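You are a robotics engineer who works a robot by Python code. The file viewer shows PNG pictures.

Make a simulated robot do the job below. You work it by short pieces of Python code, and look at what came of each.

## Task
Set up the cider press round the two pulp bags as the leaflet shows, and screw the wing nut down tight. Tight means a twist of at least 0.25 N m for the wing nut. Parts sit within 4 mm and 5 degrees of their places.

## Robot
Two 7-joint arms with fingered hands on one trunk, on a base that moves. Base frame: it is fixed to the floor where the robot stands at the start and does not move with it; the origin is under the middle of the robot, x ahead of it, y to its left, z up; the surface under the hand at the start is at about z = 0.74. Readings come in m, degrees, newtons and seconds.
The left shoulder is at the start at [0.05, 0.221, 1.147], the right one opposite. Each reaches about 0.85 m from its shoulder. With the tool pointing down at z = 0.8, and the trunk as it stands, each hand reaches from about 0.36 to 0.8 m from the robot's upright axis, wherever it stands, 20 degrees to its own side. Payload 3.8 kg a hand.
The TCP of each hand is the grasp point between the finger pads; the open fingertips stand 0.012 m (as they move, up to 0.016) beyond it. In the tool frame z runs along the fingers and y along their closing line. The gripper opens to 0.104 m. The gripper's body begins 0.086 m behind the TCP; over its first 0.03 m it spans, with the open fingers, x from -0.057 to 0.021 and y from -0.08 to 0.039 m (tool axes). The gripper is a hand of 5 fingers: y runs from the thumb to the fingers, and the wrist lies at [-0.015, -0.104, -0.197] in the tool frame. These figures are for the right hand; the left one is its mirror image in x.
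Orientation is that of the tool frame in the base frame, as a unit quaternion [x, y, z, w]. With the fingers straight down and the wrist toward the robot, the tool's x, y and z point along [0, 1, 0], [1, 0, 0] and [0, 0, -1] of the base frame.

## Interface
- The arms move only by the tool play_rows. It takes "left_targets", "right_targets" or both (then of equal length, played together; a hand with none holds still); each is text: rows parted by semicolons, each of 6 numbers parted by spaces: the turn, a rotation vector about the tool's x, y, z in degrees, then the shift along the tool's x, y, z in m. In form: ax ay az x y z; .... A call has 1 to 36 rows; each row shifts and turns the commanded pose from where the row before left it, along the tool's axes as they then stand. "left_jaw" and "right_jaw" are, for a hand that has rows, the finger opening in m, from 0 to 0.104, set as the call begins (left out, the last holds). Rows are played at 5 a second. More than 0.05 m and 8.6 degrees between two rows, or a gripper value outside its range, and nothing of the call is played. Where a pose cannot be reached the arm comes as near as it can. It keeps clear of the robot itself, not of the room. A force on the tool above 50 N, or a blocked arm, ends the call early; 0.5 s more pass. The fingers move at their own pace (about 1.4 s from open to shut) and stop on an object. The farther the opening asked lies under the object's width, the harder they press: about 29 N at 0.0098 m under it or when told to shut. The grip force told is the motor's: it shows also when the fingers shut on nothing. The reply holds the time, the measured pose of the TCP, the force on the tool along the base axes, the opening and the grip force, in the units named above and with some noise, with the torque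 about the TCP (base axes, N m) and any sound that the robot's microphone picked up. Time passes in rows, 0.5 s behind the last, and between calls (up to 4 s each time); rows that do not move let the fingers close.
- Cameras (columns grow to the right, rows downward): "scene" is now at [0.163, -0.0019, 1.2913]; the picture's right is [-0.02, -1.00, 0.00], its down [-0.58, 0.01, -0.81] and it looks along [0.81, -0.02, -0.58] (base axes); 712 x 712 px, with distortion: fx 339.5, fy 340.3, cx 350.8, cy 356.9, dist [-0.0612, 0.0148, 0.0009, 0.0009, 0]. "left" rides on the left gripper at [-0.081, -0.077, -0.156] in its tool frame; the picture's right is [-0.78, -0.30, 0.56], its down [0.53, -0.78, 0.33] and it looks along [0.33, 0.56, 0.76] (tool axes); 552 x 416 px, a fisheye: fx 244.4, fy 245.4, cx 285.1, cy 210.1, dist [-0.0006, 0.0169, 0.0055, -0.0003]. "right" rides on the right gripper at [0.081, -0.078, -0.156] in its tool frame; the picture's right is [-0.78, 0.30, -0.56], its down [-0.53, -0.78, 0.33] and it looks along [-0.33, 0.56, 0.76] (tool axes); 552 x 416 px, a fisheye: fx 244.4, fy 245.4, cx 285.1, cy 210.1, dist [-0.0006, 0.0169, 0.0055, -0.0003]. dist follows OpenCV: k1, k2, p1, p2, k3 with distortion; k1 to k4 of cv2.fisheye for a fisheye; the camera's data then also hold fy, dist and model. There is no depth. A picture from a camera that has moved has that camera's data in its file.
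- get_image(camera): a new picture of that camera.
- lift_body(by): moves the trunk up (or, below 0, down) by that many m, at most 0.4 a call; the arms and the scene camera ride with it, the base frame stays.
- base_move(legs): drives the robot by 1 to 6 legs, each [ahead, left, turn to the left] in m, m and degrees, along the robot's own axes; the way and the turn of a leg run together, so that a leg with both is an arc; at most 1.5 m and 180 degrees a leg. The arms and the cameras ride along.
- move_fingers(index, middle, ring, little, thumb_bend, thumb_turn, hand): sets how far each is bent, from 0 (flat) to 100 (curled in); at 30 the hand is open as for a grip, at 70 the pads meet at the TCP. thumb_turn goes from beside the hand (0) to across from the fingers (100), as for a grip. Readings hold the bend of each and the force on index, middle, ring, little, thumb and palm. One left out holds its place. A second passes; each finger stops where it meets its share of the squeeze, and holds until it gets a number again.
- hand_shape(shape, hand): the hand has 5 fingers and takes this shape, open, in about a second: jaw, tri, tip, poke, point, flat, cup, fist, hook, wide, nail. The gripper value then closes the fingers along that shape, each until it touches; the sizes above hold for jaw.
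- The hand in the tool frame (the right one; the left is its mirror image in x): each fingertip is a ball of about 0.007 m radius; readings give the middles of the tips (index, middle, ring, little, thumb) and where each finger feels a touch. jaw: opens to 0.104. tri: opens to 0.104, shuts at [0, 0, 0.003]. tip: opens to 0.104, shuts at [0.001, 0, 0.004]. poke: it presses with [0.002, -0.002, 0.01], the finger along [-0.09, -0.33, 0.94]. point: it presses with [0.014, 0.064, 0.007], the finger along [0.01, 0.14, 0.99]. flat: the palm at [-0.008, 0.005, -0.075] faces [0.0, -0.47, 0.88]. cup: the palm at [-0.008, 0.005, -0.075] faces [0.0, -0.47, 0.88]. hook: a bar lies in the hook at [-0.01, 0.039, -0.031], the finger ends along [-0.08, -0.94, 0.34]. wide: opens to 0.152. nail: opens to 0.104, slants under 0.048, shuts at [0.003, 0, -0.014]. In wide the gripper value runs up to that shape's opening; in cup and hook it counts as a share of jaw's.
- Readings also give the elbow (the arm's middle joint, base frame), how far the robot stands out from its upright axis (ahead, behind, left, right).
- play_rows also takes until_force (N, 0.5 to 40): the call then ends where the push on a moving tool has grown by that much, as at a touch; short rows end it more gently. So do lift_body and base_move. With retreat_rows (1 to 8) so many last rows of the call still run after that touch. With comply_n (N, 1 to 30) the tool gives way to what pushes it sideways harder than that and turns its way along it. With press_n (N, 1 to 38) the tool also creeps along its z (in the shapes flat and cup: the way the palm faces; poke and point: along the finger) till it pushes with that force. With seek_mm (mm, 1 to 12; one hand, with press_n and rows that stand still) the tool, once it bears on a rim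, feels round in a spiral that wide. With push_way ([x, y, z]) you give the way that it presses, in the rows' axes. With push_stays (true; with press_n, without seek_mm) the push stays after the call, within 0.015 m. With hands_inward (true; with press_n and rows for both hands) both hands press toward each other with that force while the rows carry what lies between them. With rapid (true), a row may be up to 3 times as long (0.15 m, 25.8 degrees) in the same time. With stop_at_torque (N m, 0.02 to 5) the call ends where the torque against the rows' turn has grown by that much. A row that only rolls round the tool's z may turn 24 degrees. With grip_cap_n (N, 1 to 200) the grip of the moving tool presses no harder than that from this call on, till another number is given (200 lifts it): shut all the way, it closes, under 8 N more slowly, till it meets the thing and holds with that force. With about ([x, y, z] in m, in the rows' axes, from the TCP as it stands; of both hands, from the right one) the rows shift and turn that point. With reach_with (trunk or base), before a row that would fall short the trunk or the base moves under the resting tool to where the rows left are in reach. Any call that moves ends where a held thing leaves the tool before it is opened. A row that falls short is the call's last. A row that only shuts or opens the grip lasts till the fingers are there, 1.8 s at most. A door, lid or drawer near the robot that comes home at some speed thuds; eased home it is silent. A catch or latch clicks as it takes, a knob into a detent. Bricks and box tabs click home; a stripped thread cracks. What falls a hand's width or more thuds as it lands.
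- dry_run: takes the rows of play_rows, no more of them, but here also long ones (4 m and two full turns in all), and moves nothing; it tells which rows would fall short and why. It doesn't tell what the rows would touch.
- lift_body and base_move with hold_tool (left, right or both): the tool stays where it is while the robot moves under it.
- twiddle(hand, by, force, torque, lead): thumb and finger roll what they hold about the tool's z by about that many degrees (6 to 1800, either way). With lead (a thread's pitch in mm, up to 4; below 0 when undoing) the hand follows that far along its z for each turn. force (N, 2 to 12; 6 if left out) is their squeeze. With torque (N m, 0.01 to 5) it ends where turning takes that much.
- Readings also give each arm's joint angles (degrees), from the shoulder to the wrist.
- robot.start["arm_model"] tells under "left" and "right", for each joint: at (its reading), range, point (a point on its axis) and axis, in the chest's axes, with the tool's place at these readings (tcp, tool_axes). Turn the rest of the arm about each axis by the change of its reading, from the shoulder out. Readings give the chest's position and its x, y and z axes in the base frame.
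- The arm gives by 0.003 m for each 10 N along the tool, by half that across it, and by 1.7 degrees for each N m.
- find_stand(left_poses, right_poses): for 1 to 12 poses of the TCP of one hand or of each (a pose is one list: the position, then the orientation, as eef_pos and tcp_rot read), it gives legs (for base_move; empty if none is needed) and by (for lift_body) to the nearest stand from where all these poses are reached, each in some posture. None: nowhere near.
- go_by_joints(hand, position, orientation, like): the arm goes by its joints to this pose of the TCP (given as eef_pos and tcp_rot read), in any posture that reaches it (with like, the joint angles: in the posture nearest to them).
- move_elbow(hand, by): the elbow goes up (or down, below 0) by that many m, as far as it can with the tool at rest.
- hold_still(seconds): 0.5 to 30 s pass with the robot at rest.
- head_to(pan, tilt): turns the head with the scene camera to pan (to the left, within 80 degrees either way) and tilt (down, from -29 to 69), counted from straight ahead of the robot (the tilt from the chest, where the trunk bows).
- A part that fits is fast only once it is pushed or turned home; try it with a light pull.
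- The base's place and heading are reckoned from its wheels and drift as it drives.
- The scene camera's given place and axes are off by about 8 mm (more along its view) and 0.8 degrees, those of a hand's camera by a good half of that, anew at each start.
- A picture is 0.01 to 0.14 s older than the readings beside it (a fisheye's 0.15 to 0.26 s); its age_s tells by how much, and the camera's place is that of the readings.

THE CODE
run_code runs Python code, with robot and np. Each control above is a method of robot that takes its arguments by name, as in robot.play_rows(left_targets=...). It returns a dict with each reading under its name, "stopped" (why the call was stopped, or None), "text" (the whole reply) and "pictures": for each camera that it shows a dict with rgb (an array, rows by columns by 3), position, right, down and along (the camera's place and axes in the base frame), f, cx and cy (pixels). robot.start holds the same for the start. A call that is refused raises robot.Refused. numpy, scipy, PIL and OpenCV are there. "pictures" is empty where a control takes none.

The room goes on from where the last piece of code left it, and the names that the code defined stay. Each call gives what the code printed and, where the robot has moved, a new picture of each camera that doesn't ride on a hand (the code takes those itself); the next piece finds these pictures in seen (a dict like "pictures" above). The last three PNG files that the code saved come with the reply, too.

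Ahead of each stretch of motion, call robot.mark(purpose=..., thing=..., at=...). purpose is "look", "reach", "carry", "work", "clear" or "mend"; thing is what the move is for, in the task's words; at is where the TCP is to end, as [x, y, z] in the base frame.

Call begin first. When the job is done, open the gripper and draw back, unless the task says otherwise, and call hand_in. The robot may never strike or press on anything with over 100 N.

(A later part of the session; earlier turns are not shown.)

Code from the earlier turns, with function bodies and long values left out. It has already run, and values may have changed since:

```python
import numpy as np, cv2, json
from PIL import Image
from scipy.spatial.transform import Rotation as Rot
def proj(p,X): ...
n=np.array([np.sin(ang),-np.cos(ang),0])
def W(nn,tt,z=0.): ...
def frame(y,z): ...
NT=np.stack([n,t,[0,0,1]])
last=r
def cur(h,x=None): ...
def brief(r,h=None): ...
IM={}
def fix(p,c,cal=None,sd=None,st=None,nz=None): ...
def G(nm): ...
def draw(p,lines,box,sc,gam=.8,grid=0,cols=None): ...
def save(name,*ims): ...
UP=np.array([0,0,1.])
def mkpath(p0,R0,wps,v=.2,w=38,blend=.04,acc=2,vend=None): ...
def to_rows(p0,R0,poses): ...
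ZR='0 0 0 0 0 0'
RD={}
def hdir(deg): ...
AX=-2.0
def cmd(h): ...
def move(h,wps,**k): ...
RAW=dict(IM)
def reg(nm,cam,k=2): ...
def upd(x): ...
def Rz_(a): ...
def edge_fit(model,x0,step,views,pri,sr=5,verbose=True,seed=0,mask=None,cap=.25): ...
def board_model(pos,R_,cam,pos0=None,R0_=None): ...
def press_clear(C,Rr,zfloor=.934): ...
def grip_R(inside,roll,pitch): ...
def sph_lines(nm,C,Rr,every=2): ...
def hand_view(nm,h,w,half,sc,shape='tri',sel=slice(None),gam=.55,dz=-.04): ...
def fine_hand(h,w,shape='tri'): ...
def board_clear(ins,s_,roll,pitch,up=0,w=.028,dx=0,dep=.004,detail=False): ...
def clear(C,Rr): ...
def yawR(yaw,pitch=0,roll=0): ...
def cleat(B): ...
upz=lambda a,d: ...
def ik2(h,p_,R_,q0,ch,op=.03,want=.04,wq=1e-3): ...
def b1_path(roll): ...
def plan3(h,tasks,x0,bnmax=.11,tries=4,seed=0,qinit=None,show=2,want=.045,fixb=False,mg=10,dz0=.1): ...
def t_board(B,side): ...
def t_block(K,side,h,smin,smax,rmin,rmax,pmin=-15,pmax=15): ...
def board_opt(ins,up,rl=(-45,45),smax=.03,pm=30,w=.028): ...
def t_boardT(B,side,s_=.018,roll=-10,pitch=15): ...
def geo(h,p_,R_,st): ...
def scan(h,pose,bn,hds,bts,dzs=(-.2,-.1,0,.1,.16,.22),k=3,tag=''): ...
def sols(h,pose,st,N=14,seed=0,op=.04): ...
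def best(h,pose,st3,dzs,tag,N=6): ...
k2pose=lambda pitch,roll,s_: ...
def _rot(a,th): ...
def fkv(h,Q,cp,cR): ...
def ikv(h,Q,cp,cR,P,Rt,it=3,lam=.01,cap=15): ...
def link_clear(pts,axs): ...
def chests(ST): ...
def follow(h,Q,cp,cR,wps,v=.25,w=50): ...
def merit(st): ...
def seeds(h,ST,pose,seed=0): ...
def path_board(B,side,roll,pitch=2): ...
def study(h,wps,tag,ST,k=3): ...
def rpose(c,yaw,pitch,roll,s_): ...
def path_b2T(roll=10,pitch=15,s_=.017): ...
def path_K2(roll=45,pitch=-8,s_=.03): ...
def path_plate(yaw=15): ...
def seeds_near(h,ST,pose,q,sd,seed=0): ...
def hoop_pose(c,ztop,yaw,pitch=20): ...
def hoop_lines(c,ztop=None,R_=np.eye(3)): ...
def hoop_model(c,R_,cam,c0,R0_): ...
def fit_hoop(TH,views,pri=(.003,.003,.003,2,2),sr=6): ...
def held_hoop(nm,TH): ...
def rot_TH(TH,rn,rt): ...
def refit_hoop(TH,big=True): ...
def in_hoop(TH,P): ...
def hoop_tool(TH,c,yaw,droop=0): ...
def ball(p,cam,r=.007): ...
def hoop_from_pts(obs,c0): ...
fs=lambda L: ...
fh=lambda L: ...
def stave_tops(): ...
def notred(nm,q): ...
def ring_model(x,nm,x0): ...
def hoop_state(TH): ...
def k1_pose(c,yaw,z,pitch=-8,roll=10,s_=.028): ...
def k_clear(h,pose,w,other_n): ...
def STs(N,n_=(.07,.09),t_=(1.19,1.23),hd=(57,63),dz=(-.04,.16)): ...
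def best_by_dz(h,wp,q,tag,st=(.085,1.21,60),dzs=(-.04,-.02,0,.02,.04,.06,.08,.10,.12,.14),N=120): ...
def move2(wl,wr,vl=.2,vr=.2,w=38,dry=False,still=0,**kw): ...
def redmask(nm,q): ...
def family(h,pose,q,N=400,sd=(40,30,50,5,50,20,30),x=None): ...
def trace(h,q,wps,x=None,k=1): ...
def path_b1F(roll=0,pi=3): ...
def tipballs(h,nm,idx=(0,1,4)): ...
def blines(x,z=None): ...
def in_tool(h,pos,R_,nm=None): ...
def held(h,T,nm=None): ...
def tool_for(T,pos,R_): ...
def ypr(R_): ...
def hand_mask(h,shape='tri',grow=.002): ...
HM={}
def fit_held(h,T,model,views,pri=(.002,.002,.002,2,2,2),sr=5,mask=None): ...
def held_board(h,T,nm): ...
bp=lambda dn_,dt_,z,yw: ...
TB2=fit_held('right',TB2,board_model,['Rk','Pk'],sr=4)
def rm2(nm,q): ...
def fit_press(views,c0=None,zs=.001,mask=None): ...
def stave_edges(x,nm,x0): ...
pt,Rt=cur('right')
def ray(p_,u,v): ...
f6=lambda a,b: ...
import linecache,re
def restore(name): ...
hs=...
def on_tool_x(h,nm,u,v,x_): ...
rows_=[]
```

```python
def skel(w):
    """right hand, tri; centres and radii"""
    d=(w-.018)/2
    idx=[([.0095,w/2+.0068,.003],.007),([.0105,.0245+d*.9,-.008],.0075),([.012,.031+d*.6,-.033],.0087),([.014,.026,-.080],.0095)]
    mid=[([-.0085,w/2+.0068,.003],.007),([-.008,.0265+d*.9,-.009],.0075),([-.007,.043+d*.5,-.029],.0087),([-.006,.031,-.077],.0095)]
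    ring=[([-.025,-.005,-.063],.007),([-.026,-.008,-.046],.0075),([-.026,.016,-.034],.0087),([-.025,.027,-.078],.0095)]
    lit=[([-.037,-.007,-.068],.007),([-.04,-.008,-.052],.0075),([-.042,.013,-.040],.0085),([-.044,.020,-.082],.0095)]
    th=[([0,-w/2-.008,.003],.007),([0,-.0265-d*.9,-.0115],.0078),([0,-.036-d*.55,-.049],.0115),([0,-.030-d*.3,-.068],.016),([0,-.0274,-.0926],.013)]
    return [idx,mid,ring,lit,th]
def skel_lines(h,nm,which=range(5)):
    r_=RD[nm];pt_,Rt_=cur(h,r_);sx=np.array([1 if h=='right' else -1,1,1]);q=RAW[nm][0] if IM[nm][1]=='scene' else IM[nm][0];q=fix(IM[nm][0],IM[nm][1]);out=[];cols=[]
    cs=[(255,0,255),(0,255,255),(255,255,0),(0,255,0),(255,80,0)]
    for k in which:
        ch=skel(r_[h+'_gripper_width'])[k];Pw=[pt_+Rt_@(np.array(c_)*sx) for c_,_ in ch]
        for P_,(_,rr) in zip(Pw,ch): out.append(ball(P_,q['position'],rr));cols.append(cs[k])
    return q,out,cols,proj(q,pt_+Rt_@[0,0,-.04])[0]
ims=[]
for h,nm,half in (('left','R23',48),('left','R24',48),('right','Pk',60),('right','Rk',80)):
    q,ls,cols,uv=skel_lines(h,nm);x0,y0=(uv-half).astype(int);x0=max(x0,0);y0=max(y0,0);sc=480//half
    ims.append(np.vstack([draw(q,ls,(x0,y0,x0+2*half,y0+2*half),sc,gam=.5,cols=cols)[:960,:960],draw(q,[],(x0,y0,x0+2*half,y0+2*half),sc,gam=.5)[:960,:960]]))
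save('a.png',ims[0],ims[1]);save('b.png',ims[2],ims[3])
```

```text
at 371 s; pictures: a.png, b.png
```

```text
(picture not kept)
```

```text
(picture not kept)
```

```python
def skel(w):
    d=(w-.018)/2
    idx=[([.0095,w/2+.0068,.003],.007),([.0105,.0245+d*.9,-.008],.0072),([.012,.031+d*.6,-.033],.0085),([.0135,.026,-.080],.0095)]
    mid=[([-.0085,w/2+.0068,.003],.007),([-.009,.026+d*.9,-.010],.0072),([-.009,.0435+d*.5,-.029],.0085),([-.009,.032,-.077],.0095)]
    ring=[([-.025,-.005,-.064],.007),([-.026,-.007,-.048],.0072),([-.027,.017,-.037],.0085),([-.029,.028,-.079],.0095)]
    lit=[([-.037,-.007,-.069],.007),([-.04,-.008,-.054],.007),([-.044,.013,-.043],.008),([-.048,.020,-.083],.0095)]
    th=[([0,-w/2-.008,.003],.007),([0,-.0265-d*.9,-.0115],.0075),([0,-.036-d*.55,-.049],.011),([0,-.029-d*.3,-.070],.015),([0,-.0274,-.0926],.013)]
    return [idx,mid,ring,lit,th]
FH2={}
def hand2(h,w):
    k=(h,round(w,4))
    if k not in FH2:
        S=[];nmz=[]
        for nm_,ch in zip(('idx','mid','ring','lit','th'),skel(w)):
            for j,((a,ra),(b,rb)) in enumerate(zip(ch[:-1],ch[1:])):
                for u in np.arange(4)/4: S.append((np.array(a)*(1-u)+np.array(b)*u,ra*(1-u)+rb*u));nmz.append(nm_+str(j))
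            S.append((np.array(ch[-1][0]),ch[-1][1]));nmz.append(nm_+'E')
        for x_ in (.009,-.009,-.027,-.044):
            for u in np.linspace(0,1,5): S.append((np.array([x_,.018,-.087])*(1-u)+np.array([x_*.7-.004,-.05,-.128])*u,.015+.003*u));nmz.append('palm')
        for u in (.06,.03,0): S.append((np.array([-.015,-.104,-.197])+np.array([0,.6,.8])*u,.036));nmz.append('wrist')
        S+=[(np.array([.085,-.082,-.163]),.025),(np.array([.05,-.08,-.155]),.015)];nmz+=['cam','cam']
        FH2[k]=(np.array([c for c,_ in S])*[1 if h=='right' else -1,1,1],np.array([r_ for _,r_ in S]),nmz)
    return FH2[k]
def fine_hand(h,w,shape='tri'): return hand2(h,w)[:2]
def bgrip(ins,s_,roll,pitch,dep=.003):
    """right hand in the board's frame (x to the arc, z up from the board's underside); pitch>0 leans to the thumb, roll and s>0 to the little finger"""
    R0=frame([-1 if ins=='f' else 1,0,0],[0,0,-1]);R_=R0@Rot.from_euler('y',roll,degrees=True).as_matrix()@Rot.from_euler('x',-pitch,degrees=True).as_matrix()
    p_=np.array([.0444,0,.0397-dep-.003])-R0[:,0]*s_-R_@[0,0,.003];return p_,R_
def bclear(ins,s_,roll,pitch,up=0,w=.02,dep=.003,detail=False):
    p_,R_=bgrip(ins,s_,roll,pitch,dep);C,Rr,nmz=hand2('right',w);Xb=C@R_.T+p_;a,b,_=press_clear(Xb+[0,0,.917+up],Rr);f_=Xb[:,2]-.0186-Rr
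    if detail: return (round(a.min()*1e3,1),nmz[a.argmin()],round(b.min()*1e3,1),nmz[b.argmin()],round(f_.min()*1e3,1))
    return min(a.min(),b.min(),f_.min())
print('now',bclear('f',0,0,3,detail=True))
for ins in 'ft':
    for up in (0,.01,.02):
        res=[(bclear(ins,s_,ro,pi,up=up,w=.024),s_,ro,pi) for s_ in (-.03,-.02,-.01,0,.01,.015,.02,.025,.03,.035) for ro in (-30,-20,-10,-5,0,5,10,15,20,30) for pi in range(-40,41,5)]
        res.sort(reverse=True)
        print(ins,up)
        for a,b,c,d in res[:4]: print('    ',b,c,d,*bclear(ins,b,c,d,up=up,w=.024,detail=True))
        for lim in (.02,.015,.01):
            a,b,c,d=[r_ for r_ in res if abs(r_[1])<=lim][0];print('   s<=',lim,b,c,d,*bclear(ins,b,c,d,up=up,w=.024,detail=True))
```

```text
now (np.float64(-4.9), 'th1', np.float64(-8.3), 'mid2', np.float64(7.2))
f 0
     0.03 0 -30 0.1 lit2 -1.1 palm -1.3
     0.025 5 -15 -0.7 th1 -1.8 idx2 2.5
     0.035 0 -20 -2.0 th1 2.2 palm 1.7
     0.03 0 -25 1.8 lit2 -2.0 palm 0.2
   s<= 0.02 0.02 15 -15 -2.8 lit2 -1.9 idx2 1.2
   s<= 0.015 0.015 20 -10 -3.4 lit1 -2.4 idx2 2.1
   s<= 0.01 0.01 20 -5 -3.3 th1 -4.3 idx2 3.7
f 0.01
     0.03 5 -20 0.5 th0 2.6 idx2 1.0
     0.035 0 -25 1.0 th0 2.9 palm 0.2
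     0.03 10 -20 -0.2 th0 4.6 idx2 0.3
     0.025 10 -20 1.9 th0 -0.3 idx2 0.3
   s<= 0.02 0.02 15 -10 -1.4 th1 -0.4 idx2 2.7
   s<= 0.015 0.015 20 -5 -1.7 th1 -0.2 idx1 3.7
   s<= 0.01 0.01 30 -10 -2.7 lit1 -2.7 idx1 1.0
f 0.02
     0.03 5 -15 2.0 th0 3.1 idx2 2.5
     0.02 20 -10 2.3 th0 2.0 idx1 2.1
     0.025 10 -10 1.7 th0 1.8 idx2 3.4
     0.03 10 -15 1.5 th0 5.5 idx2 1.8
   s<= 0.02 0.02 20 -10 2.3 th0 2.0 idx1 2.1
   s<= 0.015 0.015 20 -5 1.7 th0 -0.2 idx1 3.7
   s<= 0.01 0.01 30 -5 1.6 th1 -0.5 idx1 2.4
t 0
     0.015 10 25 0.6 mid1 -0.9 palm -0.2
     0.02 10 25 -1.3 mid1 4.0 palm -0.2
     0.015 15 30 -1.4 lit2 -0.2 th1 -1.6
     0.02 10 30 0.1 lit2 3.6 palm -1.7
   s<= 0.02 0.015 10 25 0.6 mid1 -0.9 palm -0.2
   s<= 0.015 0.015 10 25 0.6 mid1 -0.9 palm -0.2
   s<= 0.01 -0.01 -30 20 -2.1 idx1 -0.9 palm 2.2
t 0.01
     0.015 15 20 0.7 mid1 1.9 th1 1.5
     0.015 10 20 1.6 mid1 0.3 th1 1.4
     0.02 15 25 0.5 mid1 5.6 th1 -0.1
     0.015 15 25 2.6 mid1 0.8 th1 -0.1
   s<= 0.02 0.015 15 20 0.7 mid1 1.9 th1 1.5
   s<= 0.015 0.015 15 20 0.7 mid1 1.9 th1 1.5
   s<= 0.01 -0.01 -30 20 0.4 idx1 -0.1 th1 2.2
t 0.02
     0.015 15 15 2.6 mid0 3.1 th1 3.1
     0.02 10 15 1.7 mid0 6.1 th1 3.0
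     0.02 5 15 2.4 mid0 1.7 th3 2.9
     -0.02 -5 15 1.9 idx0 1.7 th3 2.9
   s<= 0.02 0.015 15 15 2.6 mid0 3.1 th1 3.1
   s<= 0.015 0.015 15 15 2.6 mid0 3.1 th1 3.1
   s<= 0.01 0.01 20 10 1.2 mid1 1.3 th1 4.8
at 371 s; pictures: none, as the robot has not moved
```

```python
def bgrip(ins,s_,roll,pitch,dep=.004,w=.02):
    """right hand in the board's frame; the highest tip's centre is dep under the cleat's top"""
    R0=frame([-1 if ins=='f' else 1,0,0],[0,0,-1]);R_=R0@Rot.from_euler('y',roll,degrees=True).as_matrix()@Rot.from_euler('x',-pitch,degrees=True).as_matrix()
    T_=np.array([[.0095,.0175,.003],[-.0085,.0175,.003],[0,-.0185,.003]])@R_.T
    m_=(T_[:2].mean(0)+T_[2])/2;p_=np.array([.0444,0,0])-R0[:,0]*s_-m_*[1,1,0]+[0,0,.0397-dep-T_[:,2].max()];return p_,R_
def bclear(ins,s_,roll,pitch,up=0,w=.02,dep=.004,detail=False):
    p_,R_=bgrip(ins,s_,roll,pitch,dep);C,Rr,nmz=hand2('right',w);Xb=C@R_.T+p_;a,b,_=press_clear(Xb+[0,0,.917+up],Rr);f_=Xb[:,2]-.0186-Rr
    if detail: return (round(float(a.min())*1e3,1),nmz[a.argmin()],round(float(b.min())*1e3,1),nmz[b.argmin()],round(float(f_.min())*1e3,1))
    return min(a.min(),b.min(),f_.min()+.001)
for ins in 'ft':
    for up in (0,.01,.02,.03):
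        res=[(bclear(ins,s_,ro,pi,up=up,w=.024),s_,ro,pi) for s_ in (-.03,-.025,-.02,-.01,0,.01,.015,.018,.021,.024,.027,.03,.033) for ro in (-20,-10,-5,0,4,8,12,16,20,25) for pi in range(-21,22,3)]
        res.sort(reverse=True)
        print(ins,up)
        for a,b,c,d in res[:4]: print('    ',b,c,d,*bclear(ins,b,c,d,up=up,w=.024,detail=True))
```

```text
f 0
     0.027 4 -18 -1.2 lit2 -0.5 idx2 -2.0
     0.027 4 -15 -1.4 th1 -0.1 idx2 -0.1
     0.033 0 -18 -1.7 lit2 0.3 palm -1.4
     0.024 8 -15 -1.9 lit2 -1.2 idx2 -0.6
f 0.01
     0.021 16 -15 -0.6 lit2 -0.4 idx1 -1.5
     0.024 12 -15 -0.6 th1 0.7 idx2 -1.1
     0.027 4 -15 -0.7 th1 -0.1 idx2 -0.1
     0.021 16 -12 -0.9 th1 0.5 idx1 0.3
f 0.02
     0.018 20 -6 1.7 th0 1.7 idx1 3.5
     0.021 20 -9 1.5 th0 3.2 idx1 1.7
     0.024 12 -9 1.5 th0 2.2 idx2 2.6
     0.021 16 -9 2.0 th0 1.5 idx2 2.1
f 0.03
     0.024 16 -3 5.0 th0 6.3 idx1 5.1
     0.024 16 -6 5.7 th0 5.3 idx1 4.0
     0.027 12 -6 5.0 th0 6.0 idx2 4.5
     0.021 20 -3 5.5 th0 5.3 idx1 3.9
t 0
     0.015 8 21 -3.7 mid1 -1.5 palm -4.5
     0.01 12 21 -4.2 mid1 -3.9 th1 -5.0
     0.018 4 21 -4.0 mid1 -4.6 palm -4.0
     0.018 8 21 -4.9 mid1 1.3 palm -4.5
t 0.01
     0.015 8 18 -1.8 mid1 -1.3 palm -2.7
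     -0.01 -10 6 -2.0 idx1 -1.9 th1 4.8
     0.021 4 18 -2.3 mid1 -2.1 palm -2.1
     -0.01 -20 12 -2.5 idx1 -2.1 palm -0.1
t 0.02
     0.021 4 15 0.5 mid0 1.8 th3 -0.2
     0.015 8 12 0.9 mid0 0.3 th3 1.1
     -0.02 -5 15 0.2 idx0 0.9 palm -0.3
     0.018 8 15 0.6 mid0 3.2 th3 -0.8
t 0.03
     0.018 8 9 4.1 mid0 3.9 th3 3.0
     0.015 12 6 3.8 mid0 4.7 th1 4.3
     0.018 8 6 3.8 mid0 4.8 th2 4.9
     0.015 8 0 3.9 mid0 3.6 th2 7.6
at 371 s; pictures: none, as the robot has not moved
```

```python
for g_ in ((.024,12,-9),(.024,12,-12),(.026,10,-12),(.022,16,-10)):
    print(g_,[(up,*bclear('f',*g_,up=up,w=.02,detail=True)[0:3:2]) for up in (0,.005,.01,.015,.02,.03,.06)],'open',bclear('f',*g_,up=.015,w=.029,detail=True))
GF=(.024,12,-11)
def Tgrip(ins,g_,dep=.004): p_,R_=bgrip(ins,*g_,dep=dep);return (-R_.T@p_,R_.T)
TN=Tgrip('f',GF)
SC=W(.5470,1.4678)
yw=AX-90
rim=SC+hdir(yw)*.038+[0,0,.983]
w1=tool_for(TB2,rim,Rz_(yw));w2=tool_for(TN,rim,Rz_(yw));w3=tool_for(TN,SC+[0,0,.99],Rz_(yw));w4=tool_for(TN,SC+[0,0,.917],Rz_(yw))
trace('right',last['right_joint angles'],[cur('right'),w1,w2,w3,w4,upz(w4,.12)])
for p_,R_ in mkpath(*w1,[w2],.03,15):
    C,Rr,nmz=hand2('right',.036);Xw=C@R_.T+p_;a,b,_=press_clear(Xw-SC,Rr);Xb=(Xw-rim)@Rz_(yw)
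    dcl=np.linalg.norm(np.maximum(0,abs(Xb-[.0444,0,.029])-[.0116,.052,.0107]),axis=1)-Rr
    print(round(a.min(),4),round(b.min(),4),'floor',round((Xb[:,2]-.0186-Rr).min(),4),'cleat',round(dcl.min(),4))
```

```text
(0.024, 12, -9) [(0, -3.7, 2.6), (0.005, -2.1, 2.6), (0.01, -0.7, 2.6), (0.015, 0.4, 2.6), (0.02, 2.8, 2.6), (0.03, 7.5, 2.6), (0.06, 27.6, 2.6)] open (-2.5, 'th0', 1.8, 'idx2', 2.2)
(0.024, 12, -12) [(0, -5.1, 1.7), (0.005, -1.9, 1.7), (0.01, 0.1, 1.7), (0.015, 1.3, 1.7), (0.02, 3.4, 1.7), (0.03, 7.8, 1.7), (0.06, 27.6, 1.7)] open (-1.7, 'th0', 1.0, 'idx2', 0.2)
(0.026, 10, -12) [(0, -3.9, 2.7), (0.005, -1.4, 2.7), (0.01, -0.4, 2.7), (0.015, 0.9, 2.7), (0.02, 3.0, 2.7), (0.03, 7.2, 2.7), (0.06, 27.2, 2.7)] open (-2.2, 'th0', 2.0, 'idx2', 0.5)
(0.022, 16, -10) [(0, -6.8, 2.5), (0.005, -3.4, 2.5), (0.01, -0.6, 2.5), (0.015, 0.8, 2.5), (0.02, 3.2, 2.5), (0.03, 8.0, 2.5), (0.06, 27.9, 2.5)] open (-1.9, 'th0', 1.4, 'idx1', 1.1)
[0.545 1.388 1.019] [113. 103. -88. 132.  99. -65.  -0.] {'err': 0.0, 'leaf': 0.144, 'press': 0.204, 'table': 0.285, 'mg': 11.794, 'dq': 6.979}
[0.568 1.385 1.018] [112.  91. -88. 115. 109. -78.  -2.] {'err': 0.0, 'leaf': 0.131, 'press': 0.19, 'table': 0.292, 'mg': 20.267, 'dq': 8.866}
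[0.57  1.423 1.025] [111.  84. -88. 110. 109. -78.   0.] {'err': 0.0, 'leaf': 0.129, 'press': 0.176, 'table': 0.293, 'mg': 34.318, 'dq': 7.598}
[0.57  1.423 0.952] [105.  86. -93. 112. 105. -67.  -3.] {'err': 0.0, 'leaf': 0.122, 'press': 0.117, 'table': 0.293, 'mg': 31.837, 'dq': 5.194}
[0.57  1.423 1.072] [115.  81. -85. 106. 111. -84.   2.] {'err': 0.0, 'leaf': 0.126, 'press': 0.148, 'table': 0.293, 'mg': 31.024, 'dq': 5.69}
0.0258 0.0172 floor 0.0068 cleat 0.0053
0.0265 0.0178 floor 0.007 cleat 0.0055
0.0274 0.0193 floor 0.0056 cleat 0.0057
0.0283 0.0213 floor 0.0042 cleat 0.006
0.0293 0.0239 floor 0.0029 cleat 0.0062
0.0272 0.0249 floor 0.0015 cleat 0.0063
0.0255 0.0256 floor 0.0006 cleat 0.0063
0.0249 0.0259 floor 0.0003 cleat 0.0062
at 371 s; pictures: none, as the robot has not moved
```

```python
GF=(.025,11,-11);TN=Tgrip('f',GF)
def aim(h,wps):
    """waypoints meant for the measured pose -> commanded ones"""
    pc,Rc=cmd(h);pm,Rm=cur(h);dR=Rc@Rm.T;return [(p_+(pc-pm),dR@R_) for p_,R_ in wps]
w1=tool_for(TB2,rim,Rz_(yw))
robot.mark(purpose='mend',thing='half-board 1',at=[float(v) for v in w1[0]])
move('right',aim('right',[upz(w1,.008)]),v=.08,acc=1,quiet=True)
move('right',aim('right',[upz(w1,-.002)]),v=.02,acc=1,until_force=1.5,still=1)
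reg('Rk','right');reg('Pk','scene')
TB3=fit_held('right',TB2,board_model,['Rk','Pk'],sr=4)
cH=fit_press(['Rk','Pk'],zs=.001,mask=rm2)
ls=held_board('right',TB3,'Rk')+hoop_lines(cH,.983)[:2]
save('a.png',draw(G('Rk'),ls,(130,110,430,400),3),draw(G('Pk'),ls,(180,170,380,360),5))
```

```text
t 374.9 stopped stopped in row 5 (right hand): the force on the tool changed by as much as was asked; the commanded pose now lies on the row's line, as far along as the tool got base [0.0747 1.2168] 58.1 chest [0.9119, 0.8233, 1.1438]
right nt [0.5458 1.3876 1.0188] F [0.1, -0.2, -0.3] M [0.0, 0.0, -0.01] w 0.0187 g 12.3 [6.2, 5.2, 0.0, 0.1, 11.4, 0.0] q [111.9, 103.1, -87.0, 132.0, 99.7, -64.6, -0.5]
  * right_touch [[0.0089, 0.0105, 0.0039], [-0.0086, 0.0098, 0.0032], None, None, [0.0003, -0.0142, 0.0032]]
  * right joints allow a turn about the tool's z of [90.0, -180.0]
  * stopped in row 5 (right hand) the force on the tool changed by as much as was asked; the commanded pose now lies on the row's line, as far along as the tool got
   off target mm [-0.2  1.1  2.2] deg 0.11
edge_fit ['Rk', 'Pk'] [ 0.     -0.0001 -0.0003  0.4279 -0.4007  0.0514] score 102.4 of 312
 held at [0.5465 1.43   0.9827] (-92.5, array([-0.003, -0.006]))
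edge_fit ['Rk', 'Pk'] [-0.0003  0.0001 -0.0009] score 135.6 of 395
 hoop [0.5503 1.4682 0.9821]
at 375 s; pictures: scene, a.png
```

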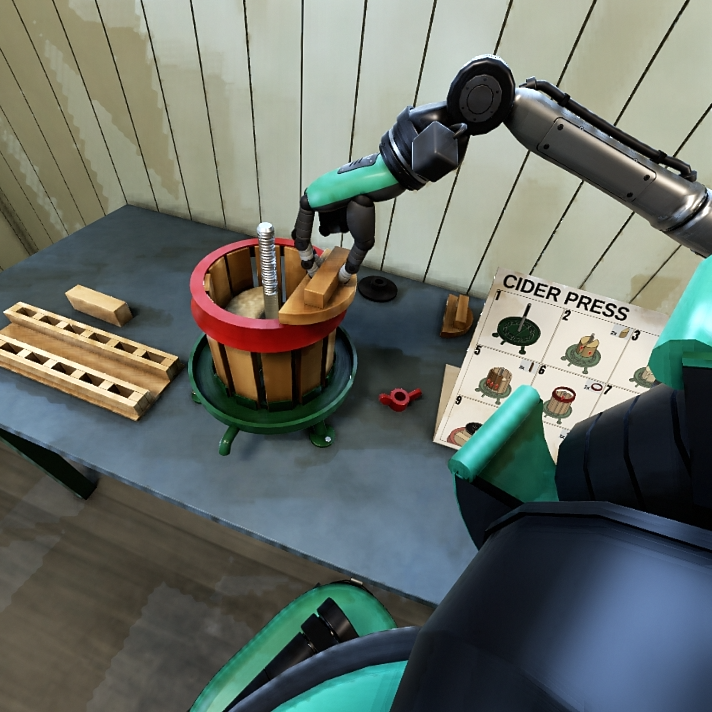

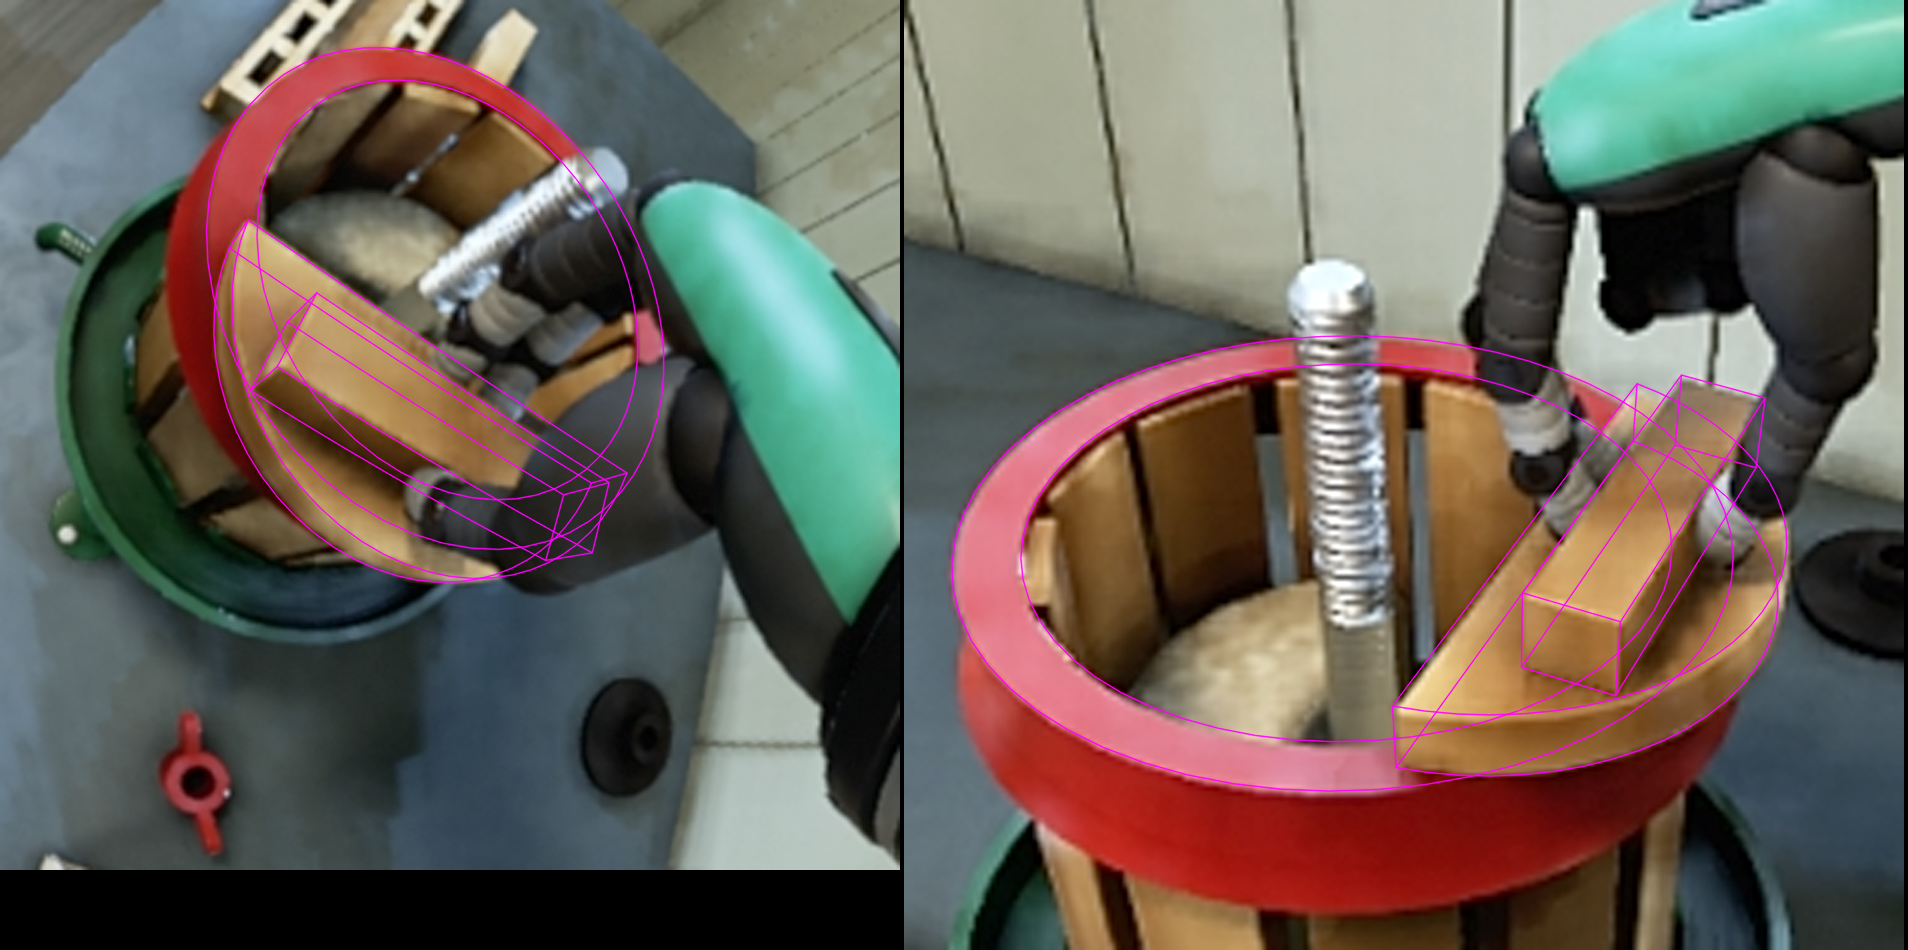

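```python
upd(robot.play_rows(right_targets=ZR,right_jaw=.036));brief(last,'right')
reg('Rk','right');reg('Pk','scene');HM.clear()
rb=fit_board_z=None
def fit_board_at(x0,z,views,pri=(.003,.003,2),sr=4,h='right'):
    HM.clear();return edge_fit(lambda x,nm,x0:board_model(W(x[0],x[1],z),Rz_(x[2]),G(nm)['position'],W(x0[0],x0[1],z),Rz_(x0[2])),x0,[.001,.001,1],views,pri,sr,mask=hand_mask(h))
bx=fit_board_at([.5465,1.430,-92.5],.9828,['Rk','Pk'])
w2=tool_for(TN,W(bx[0],bx[1],.9828),Rz_(bx[2]))
move('right',aim('right',[upz(w2,.0005)]),v=.05,w=22,acc=1,still=1)
p_,R_=cur('right');print('vs wanted',(NT@(p_-w2[0])*1e3).round(1))
reg('Rk','right');reg('Pk','scene')
bx2=fit_board_at(bx,.9828,['Rk','Pk'])
tp_=(p_+np.array(last['right_fingertips'])[[0,1,4]]@R_.T-W(bx2[0],bx2[1],.9828))@Rz_(bx2[2]);print(tp_.round(4))
ls=blines(bx2,.9828)
save('a.png',draw(G('Rk'),ls,(130,110,430,400),3),draw(G('Pk'),ls,(230,170,400,340),5))
```

```text
t 376.4 stopped None base [0.0747 1.2168] 58.1 chest [0.9119, 0.8234, 1.1438]
right nt [0.5459 1.3876 1.0185] F [0.1, -1.3, 0.4] M [0.03, 0.01, -0.03] w 0.0349 g 0.0 [0.0, 0.0, 0.0, 0.0, 0.1, 0.0] q [111.9, 103.1, -87.0, 132.0, 99.7, -64.6, -0.5]
  * left_mean force [-0.27, -0.15, -0.11]
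  * right_mean force [0.22, -0.15, 0.06]
  * right joints allow a turn about the tool's z of [90.0, -180.0]
edge_fit ['Rk', 'Pk'] [  0.546    1.43   -92.1148] score 108.6 of 338
t 377.8 stopped None base [0.0747 1.2168] 58.1 chest [0.912, 0.8233, 1.1438]
right nt [0.5708 1.385  1.02  ] F [0.1, 0.0, 0.3] M [0.01, 0.0, -0.02] w 0.0349 g 0.2 [0.0, 0.0, 0.0, 0.1, 0.0, 0.0] q [110.1, 91.5, -85.8, 115.2, 108.7, -78.8, -2.3]
  * right joints allow a turn about the tool's z of [160.0, -100.0]
   off target mm [ 0.8 -0.2  1.3] deg 0.23
vs wanted [ 0.6 -0.7  2.1]
edge_fit ['Rk', 'Pk'] [  0.544    1.4292 -92.1755] score 123.0 of 359
[[0.0195 0.0183 0.0303]
 [0.0192 0.0358 0.0266]
 [0.0687 0.0288 0.0398]]
at 378 s; pictures: scene, a.png
```

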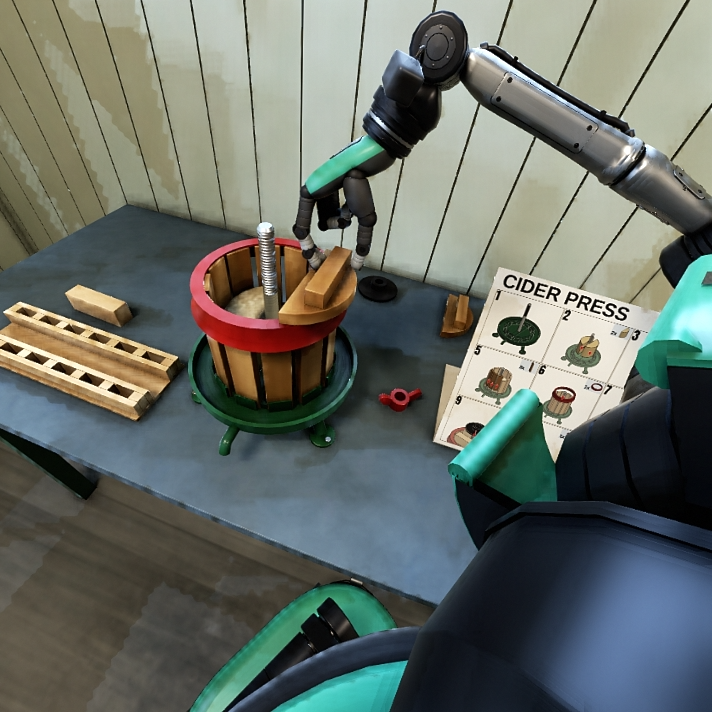

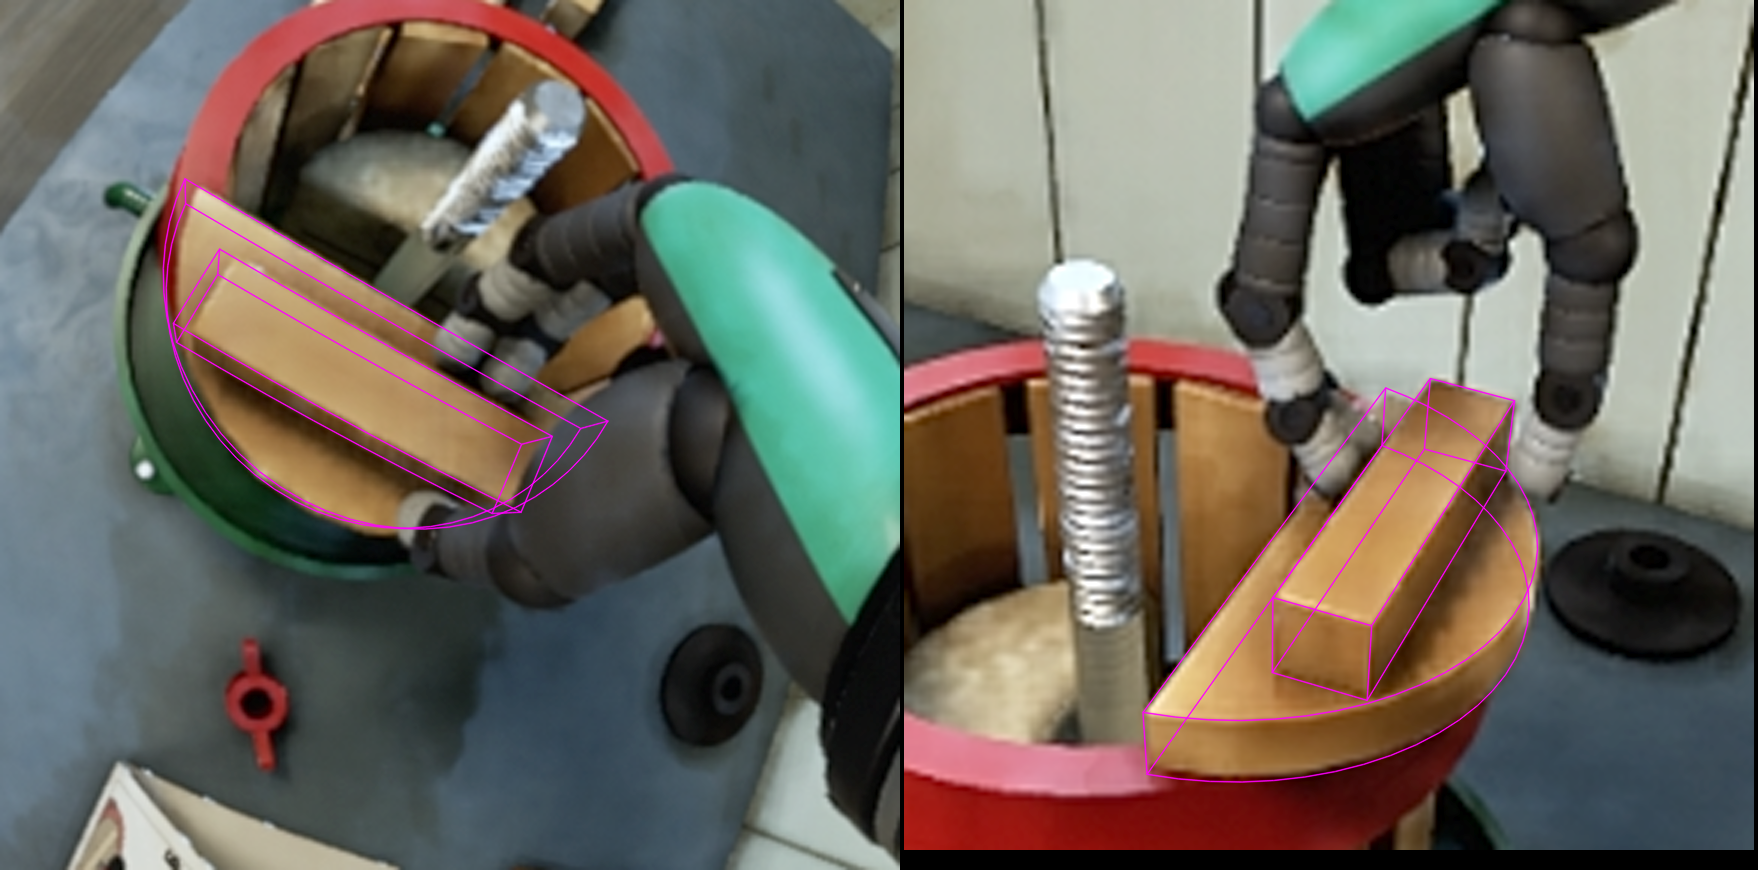

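```python
def tips_in(T,h='right'): return ((np.array(last[h+'_fingertips'])[[0,1,4]]-T[0])@T[1]).round(4)
T_=in_tool('right',W(bx2[0],bx2[1],.9828),Rz_(bx2[2]))
Tq=fit_held('right',T_,board_model,['Rk'],pri=(.004,.004,.004,.5,.5,1),sr=7);Tq=fit_held('right',Tq,board_model,['Rk'],pri=(.002,.002,.002,.5,.5,1),sr=4)
print(tips_in(Tq))
Tp=fit_held('right',T_,board_model,['Pk'],pri=(.003,.003,.0005,.3,.3,1),sr=4)
pt,Rt=cur('right');ls=held_board('right',Tp,'Pk')+[ball(q,G('Pk')['position']) for q in (pt+np.array(last['right_fingertips'])@Rt.T)[[0,1,4]]]
save('a.png',draw(G('Rk'),held_board('right',Tq,'Rk')+tipballs('right','Rk'),(170,150,350,310),5),draw(G('Pk'),ls,(270,220,380,330),8))
```

```text
edge_fit ['Rk'] [ 0.0048 -0.0012  0.0027 -0.1715  0.0291 -0.2856] score 79.5 of 224
 held at [0.549  1.428  0.9854] (-92.5, array([0.001, 0.003]))
edge_fit ['Rk'] [ 0.0003 -0.0001  0.0008 -0.1254  0.0922 -0.1462] score 78.4 of 213
 held at [0.5494 1.4279 0.9862] (-92.6, array([0.002, 0.005]))
[[0.0185 0.013  0.0269]
 [0.018  0.0305 0.0232]
 [0.0676 0.0238 0.0361]]
edge_fit ['Pk'] [ 0.0001 -0.0003 -0.0001  0.1141 -0.0166 -0.007 ] score 50.8 of 141
 held at [0.5441 1.429  0.9828] (-92.2, array([-0.   , -0.002]))
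at 378 s; pictures: a.png
```

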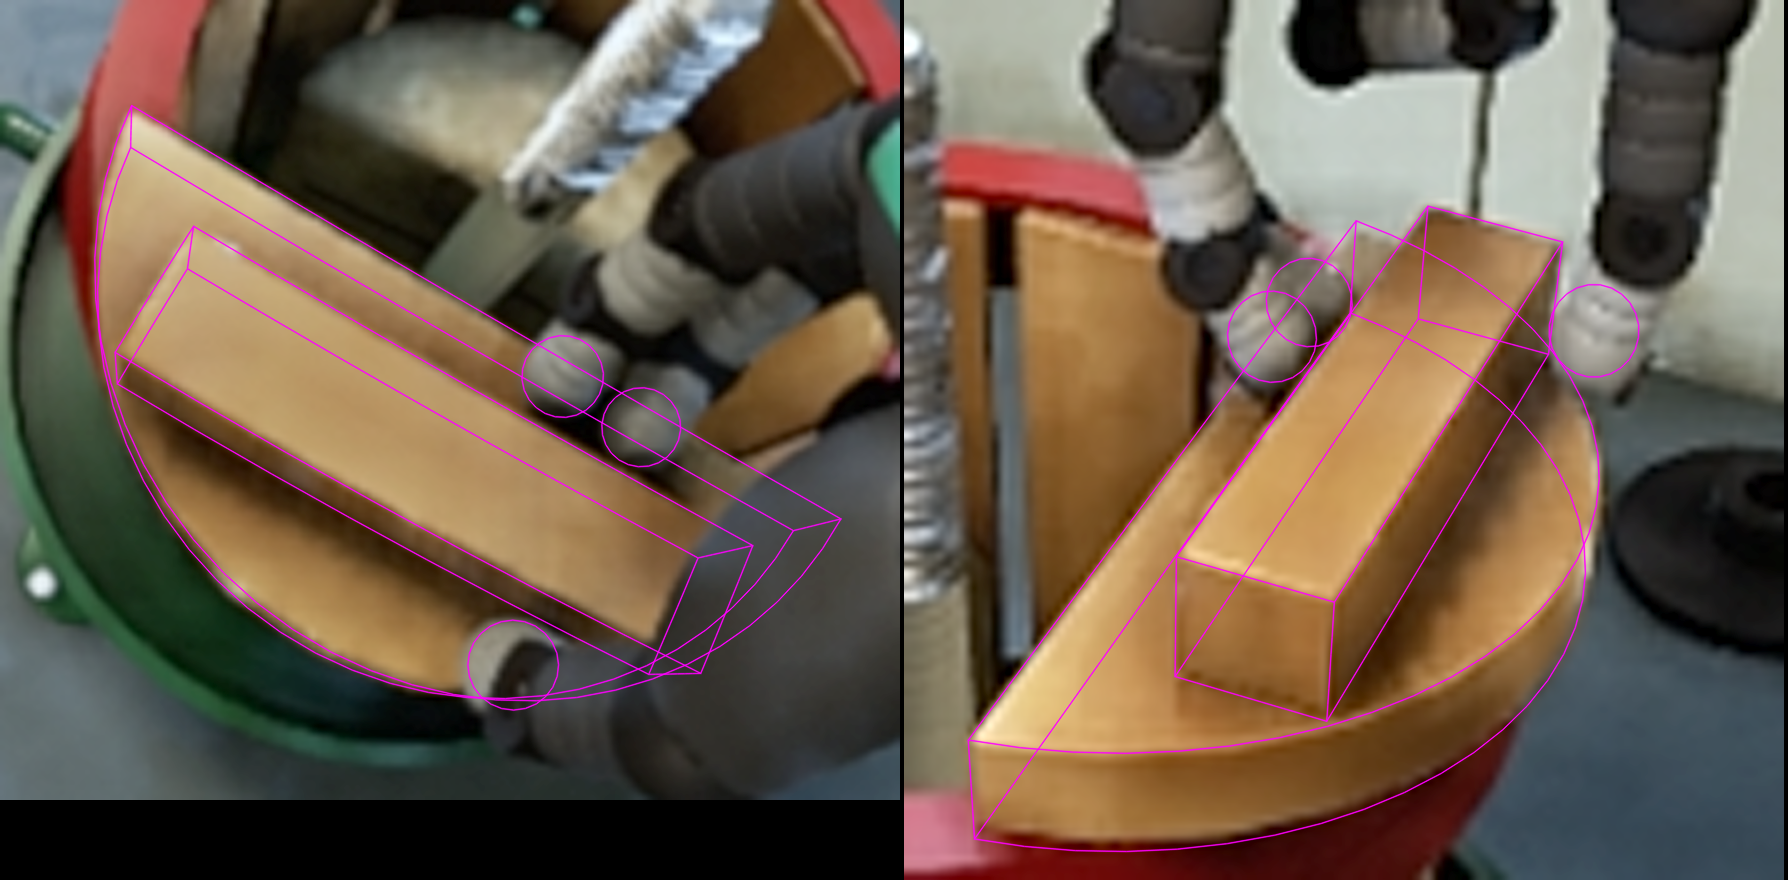

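View /workdir/runs/start0/a.png

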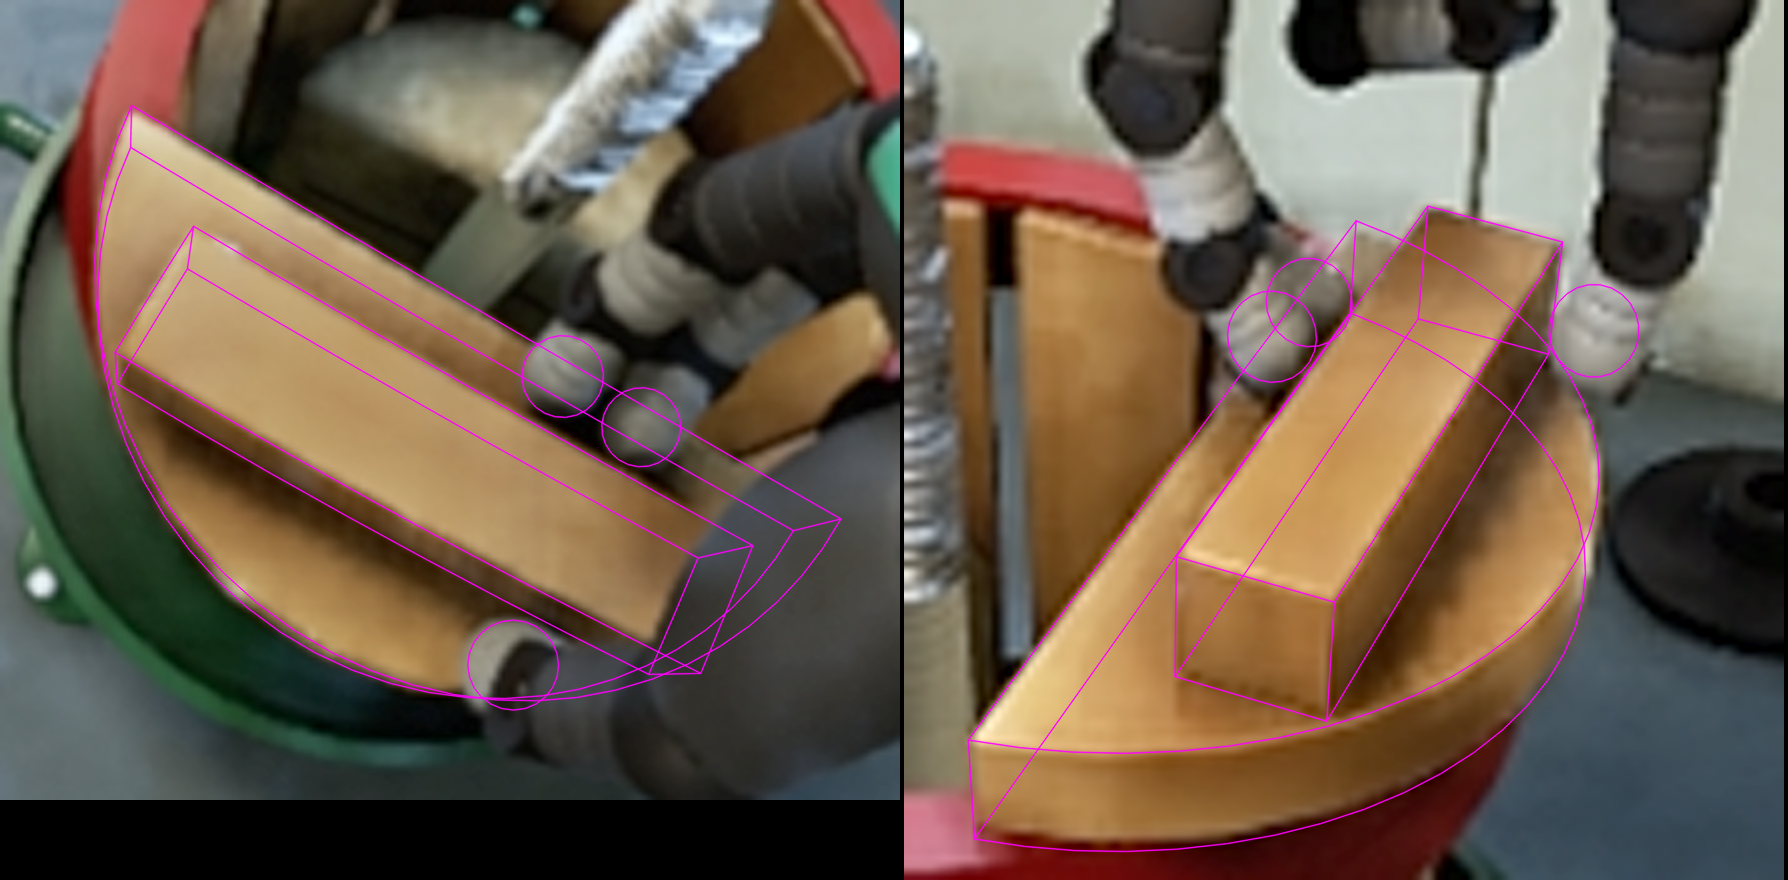

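```python
pc,Rc=cmd('right')
rows=to_rows(pc,Rc,[(pc+.0015*n-.0005*UP,Rc),(pc+.0015*n-.0015*UP,Rc)])+[ZR]
upd(robot.play_rows(right_targets=';'.join(rows),right_jaw=0.,grip_cap_n=12));brief(last,'right')
if min(last['right_finger forces'][4],sum(last['right_finger forces'][:2]))<8: upd(robot.play_rows(right_targets=ZR));brief(last,'right')
reg('Rk','right');reg('Pk','scene')
T_=in_tool('right',W(.5485,1.428,.9855),Rz_(-92.5))
Tq=fit_held('right',T_,board_model,['Rk'],pri=(.003,.003,.003,2,2,2),sr=6);Tq=fit_held('right',Tq,board_model,['Rk'],pri=(.002,.002,.002,1,1,1),sr=4)
print(tips_in(Tq),last['right_fingertips'])
save('a.png',draw(G('Rk'),held_board('right',Tq,'Rk')+tipballs('right','Rk'),(170,150,350,310),5),draw(G('Pk'),[],(270,220,380,330),8))
```

```text
t 378.8 stopped None base [0.0747 1.2168] 58.1 chest [0.9119, 0.8235, 1.1438]
right nt [0.5717 1.3851 1.0179] F [-0.2, 0.3, 0.8] M [-0.03, -0.05, -0.02] w 0.02 g 12.2 [2.7, 1.7, 0.0, 0.1, 3.3, 0.0] q [109.8, 91.7, -85.9, 115.2, 108.5, -78.4, -2.7]
  * right_touch [[0.0085, 0.0111, 0.0054], [-0.01, 0.0121, 0.007], None, None, [0.0007, -0.0142, 0.0016]]
  * right joints allow a turn about the tool's z of [160.0, -100.0]
t 379.5 stopped None base [0.0747 1.2168] 58.1 chest [0.9119, 0.8234, 1.1438]
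right nt [0.5717 1.3848 1.0177] F [0.4, -0.4, 0.1] M [0.04, -0.06, -0.02] w 0.0199 g 11.6 [7.8, 4.2, 0.1, 0.0, 12.0, 0.0] q [109.8, 91.7, -86.0, 115.2, 108.4, -78.3, -2.6]
  * left_mean force [-0.34, -0.05, 0.09]
  * right_mean force [0.13, 0.1, 0.23]
  * right_touch [[0.0094, 0.0119, 0.0049], [-0.009, 0.0126, 0.0034], None, None, [0.0002, -0.0125, 0.0023]]
  * right joints allow a turn about the tool's z of [160.0, -100.0]
edge_fit ['Rk'] [-0.0013 -0.0006  0.0006  0.4873 -0.0469  0.5862] score 73.5 of 198
 held at [0.5468 1.4274 0.9864] (-91.9, array([-0.001, -0.009]))
edge_fit ['Rk'] [0. 0. 0. 0. 0. 0.] score 75.4 of 202
 held at [0.5468 1.4274 0.9864] (-91.9, array([-0.001, -0.009]))
[[0.0269 0.0151 0.0266]
 [0.0254 0.0339 0.0238]
 [0.06   0.0262 0.0327]] [[0.0102, 0.0156, 0.0041], [-0.0088, 0.0171, 0.003], [-0.0236, -0.0069, -0.0619], [-0.0355, -0.0062, -0.0678], [0.0002, -0.0183, 0.0026]]
at 379 s; pictures: scene, a.png
```

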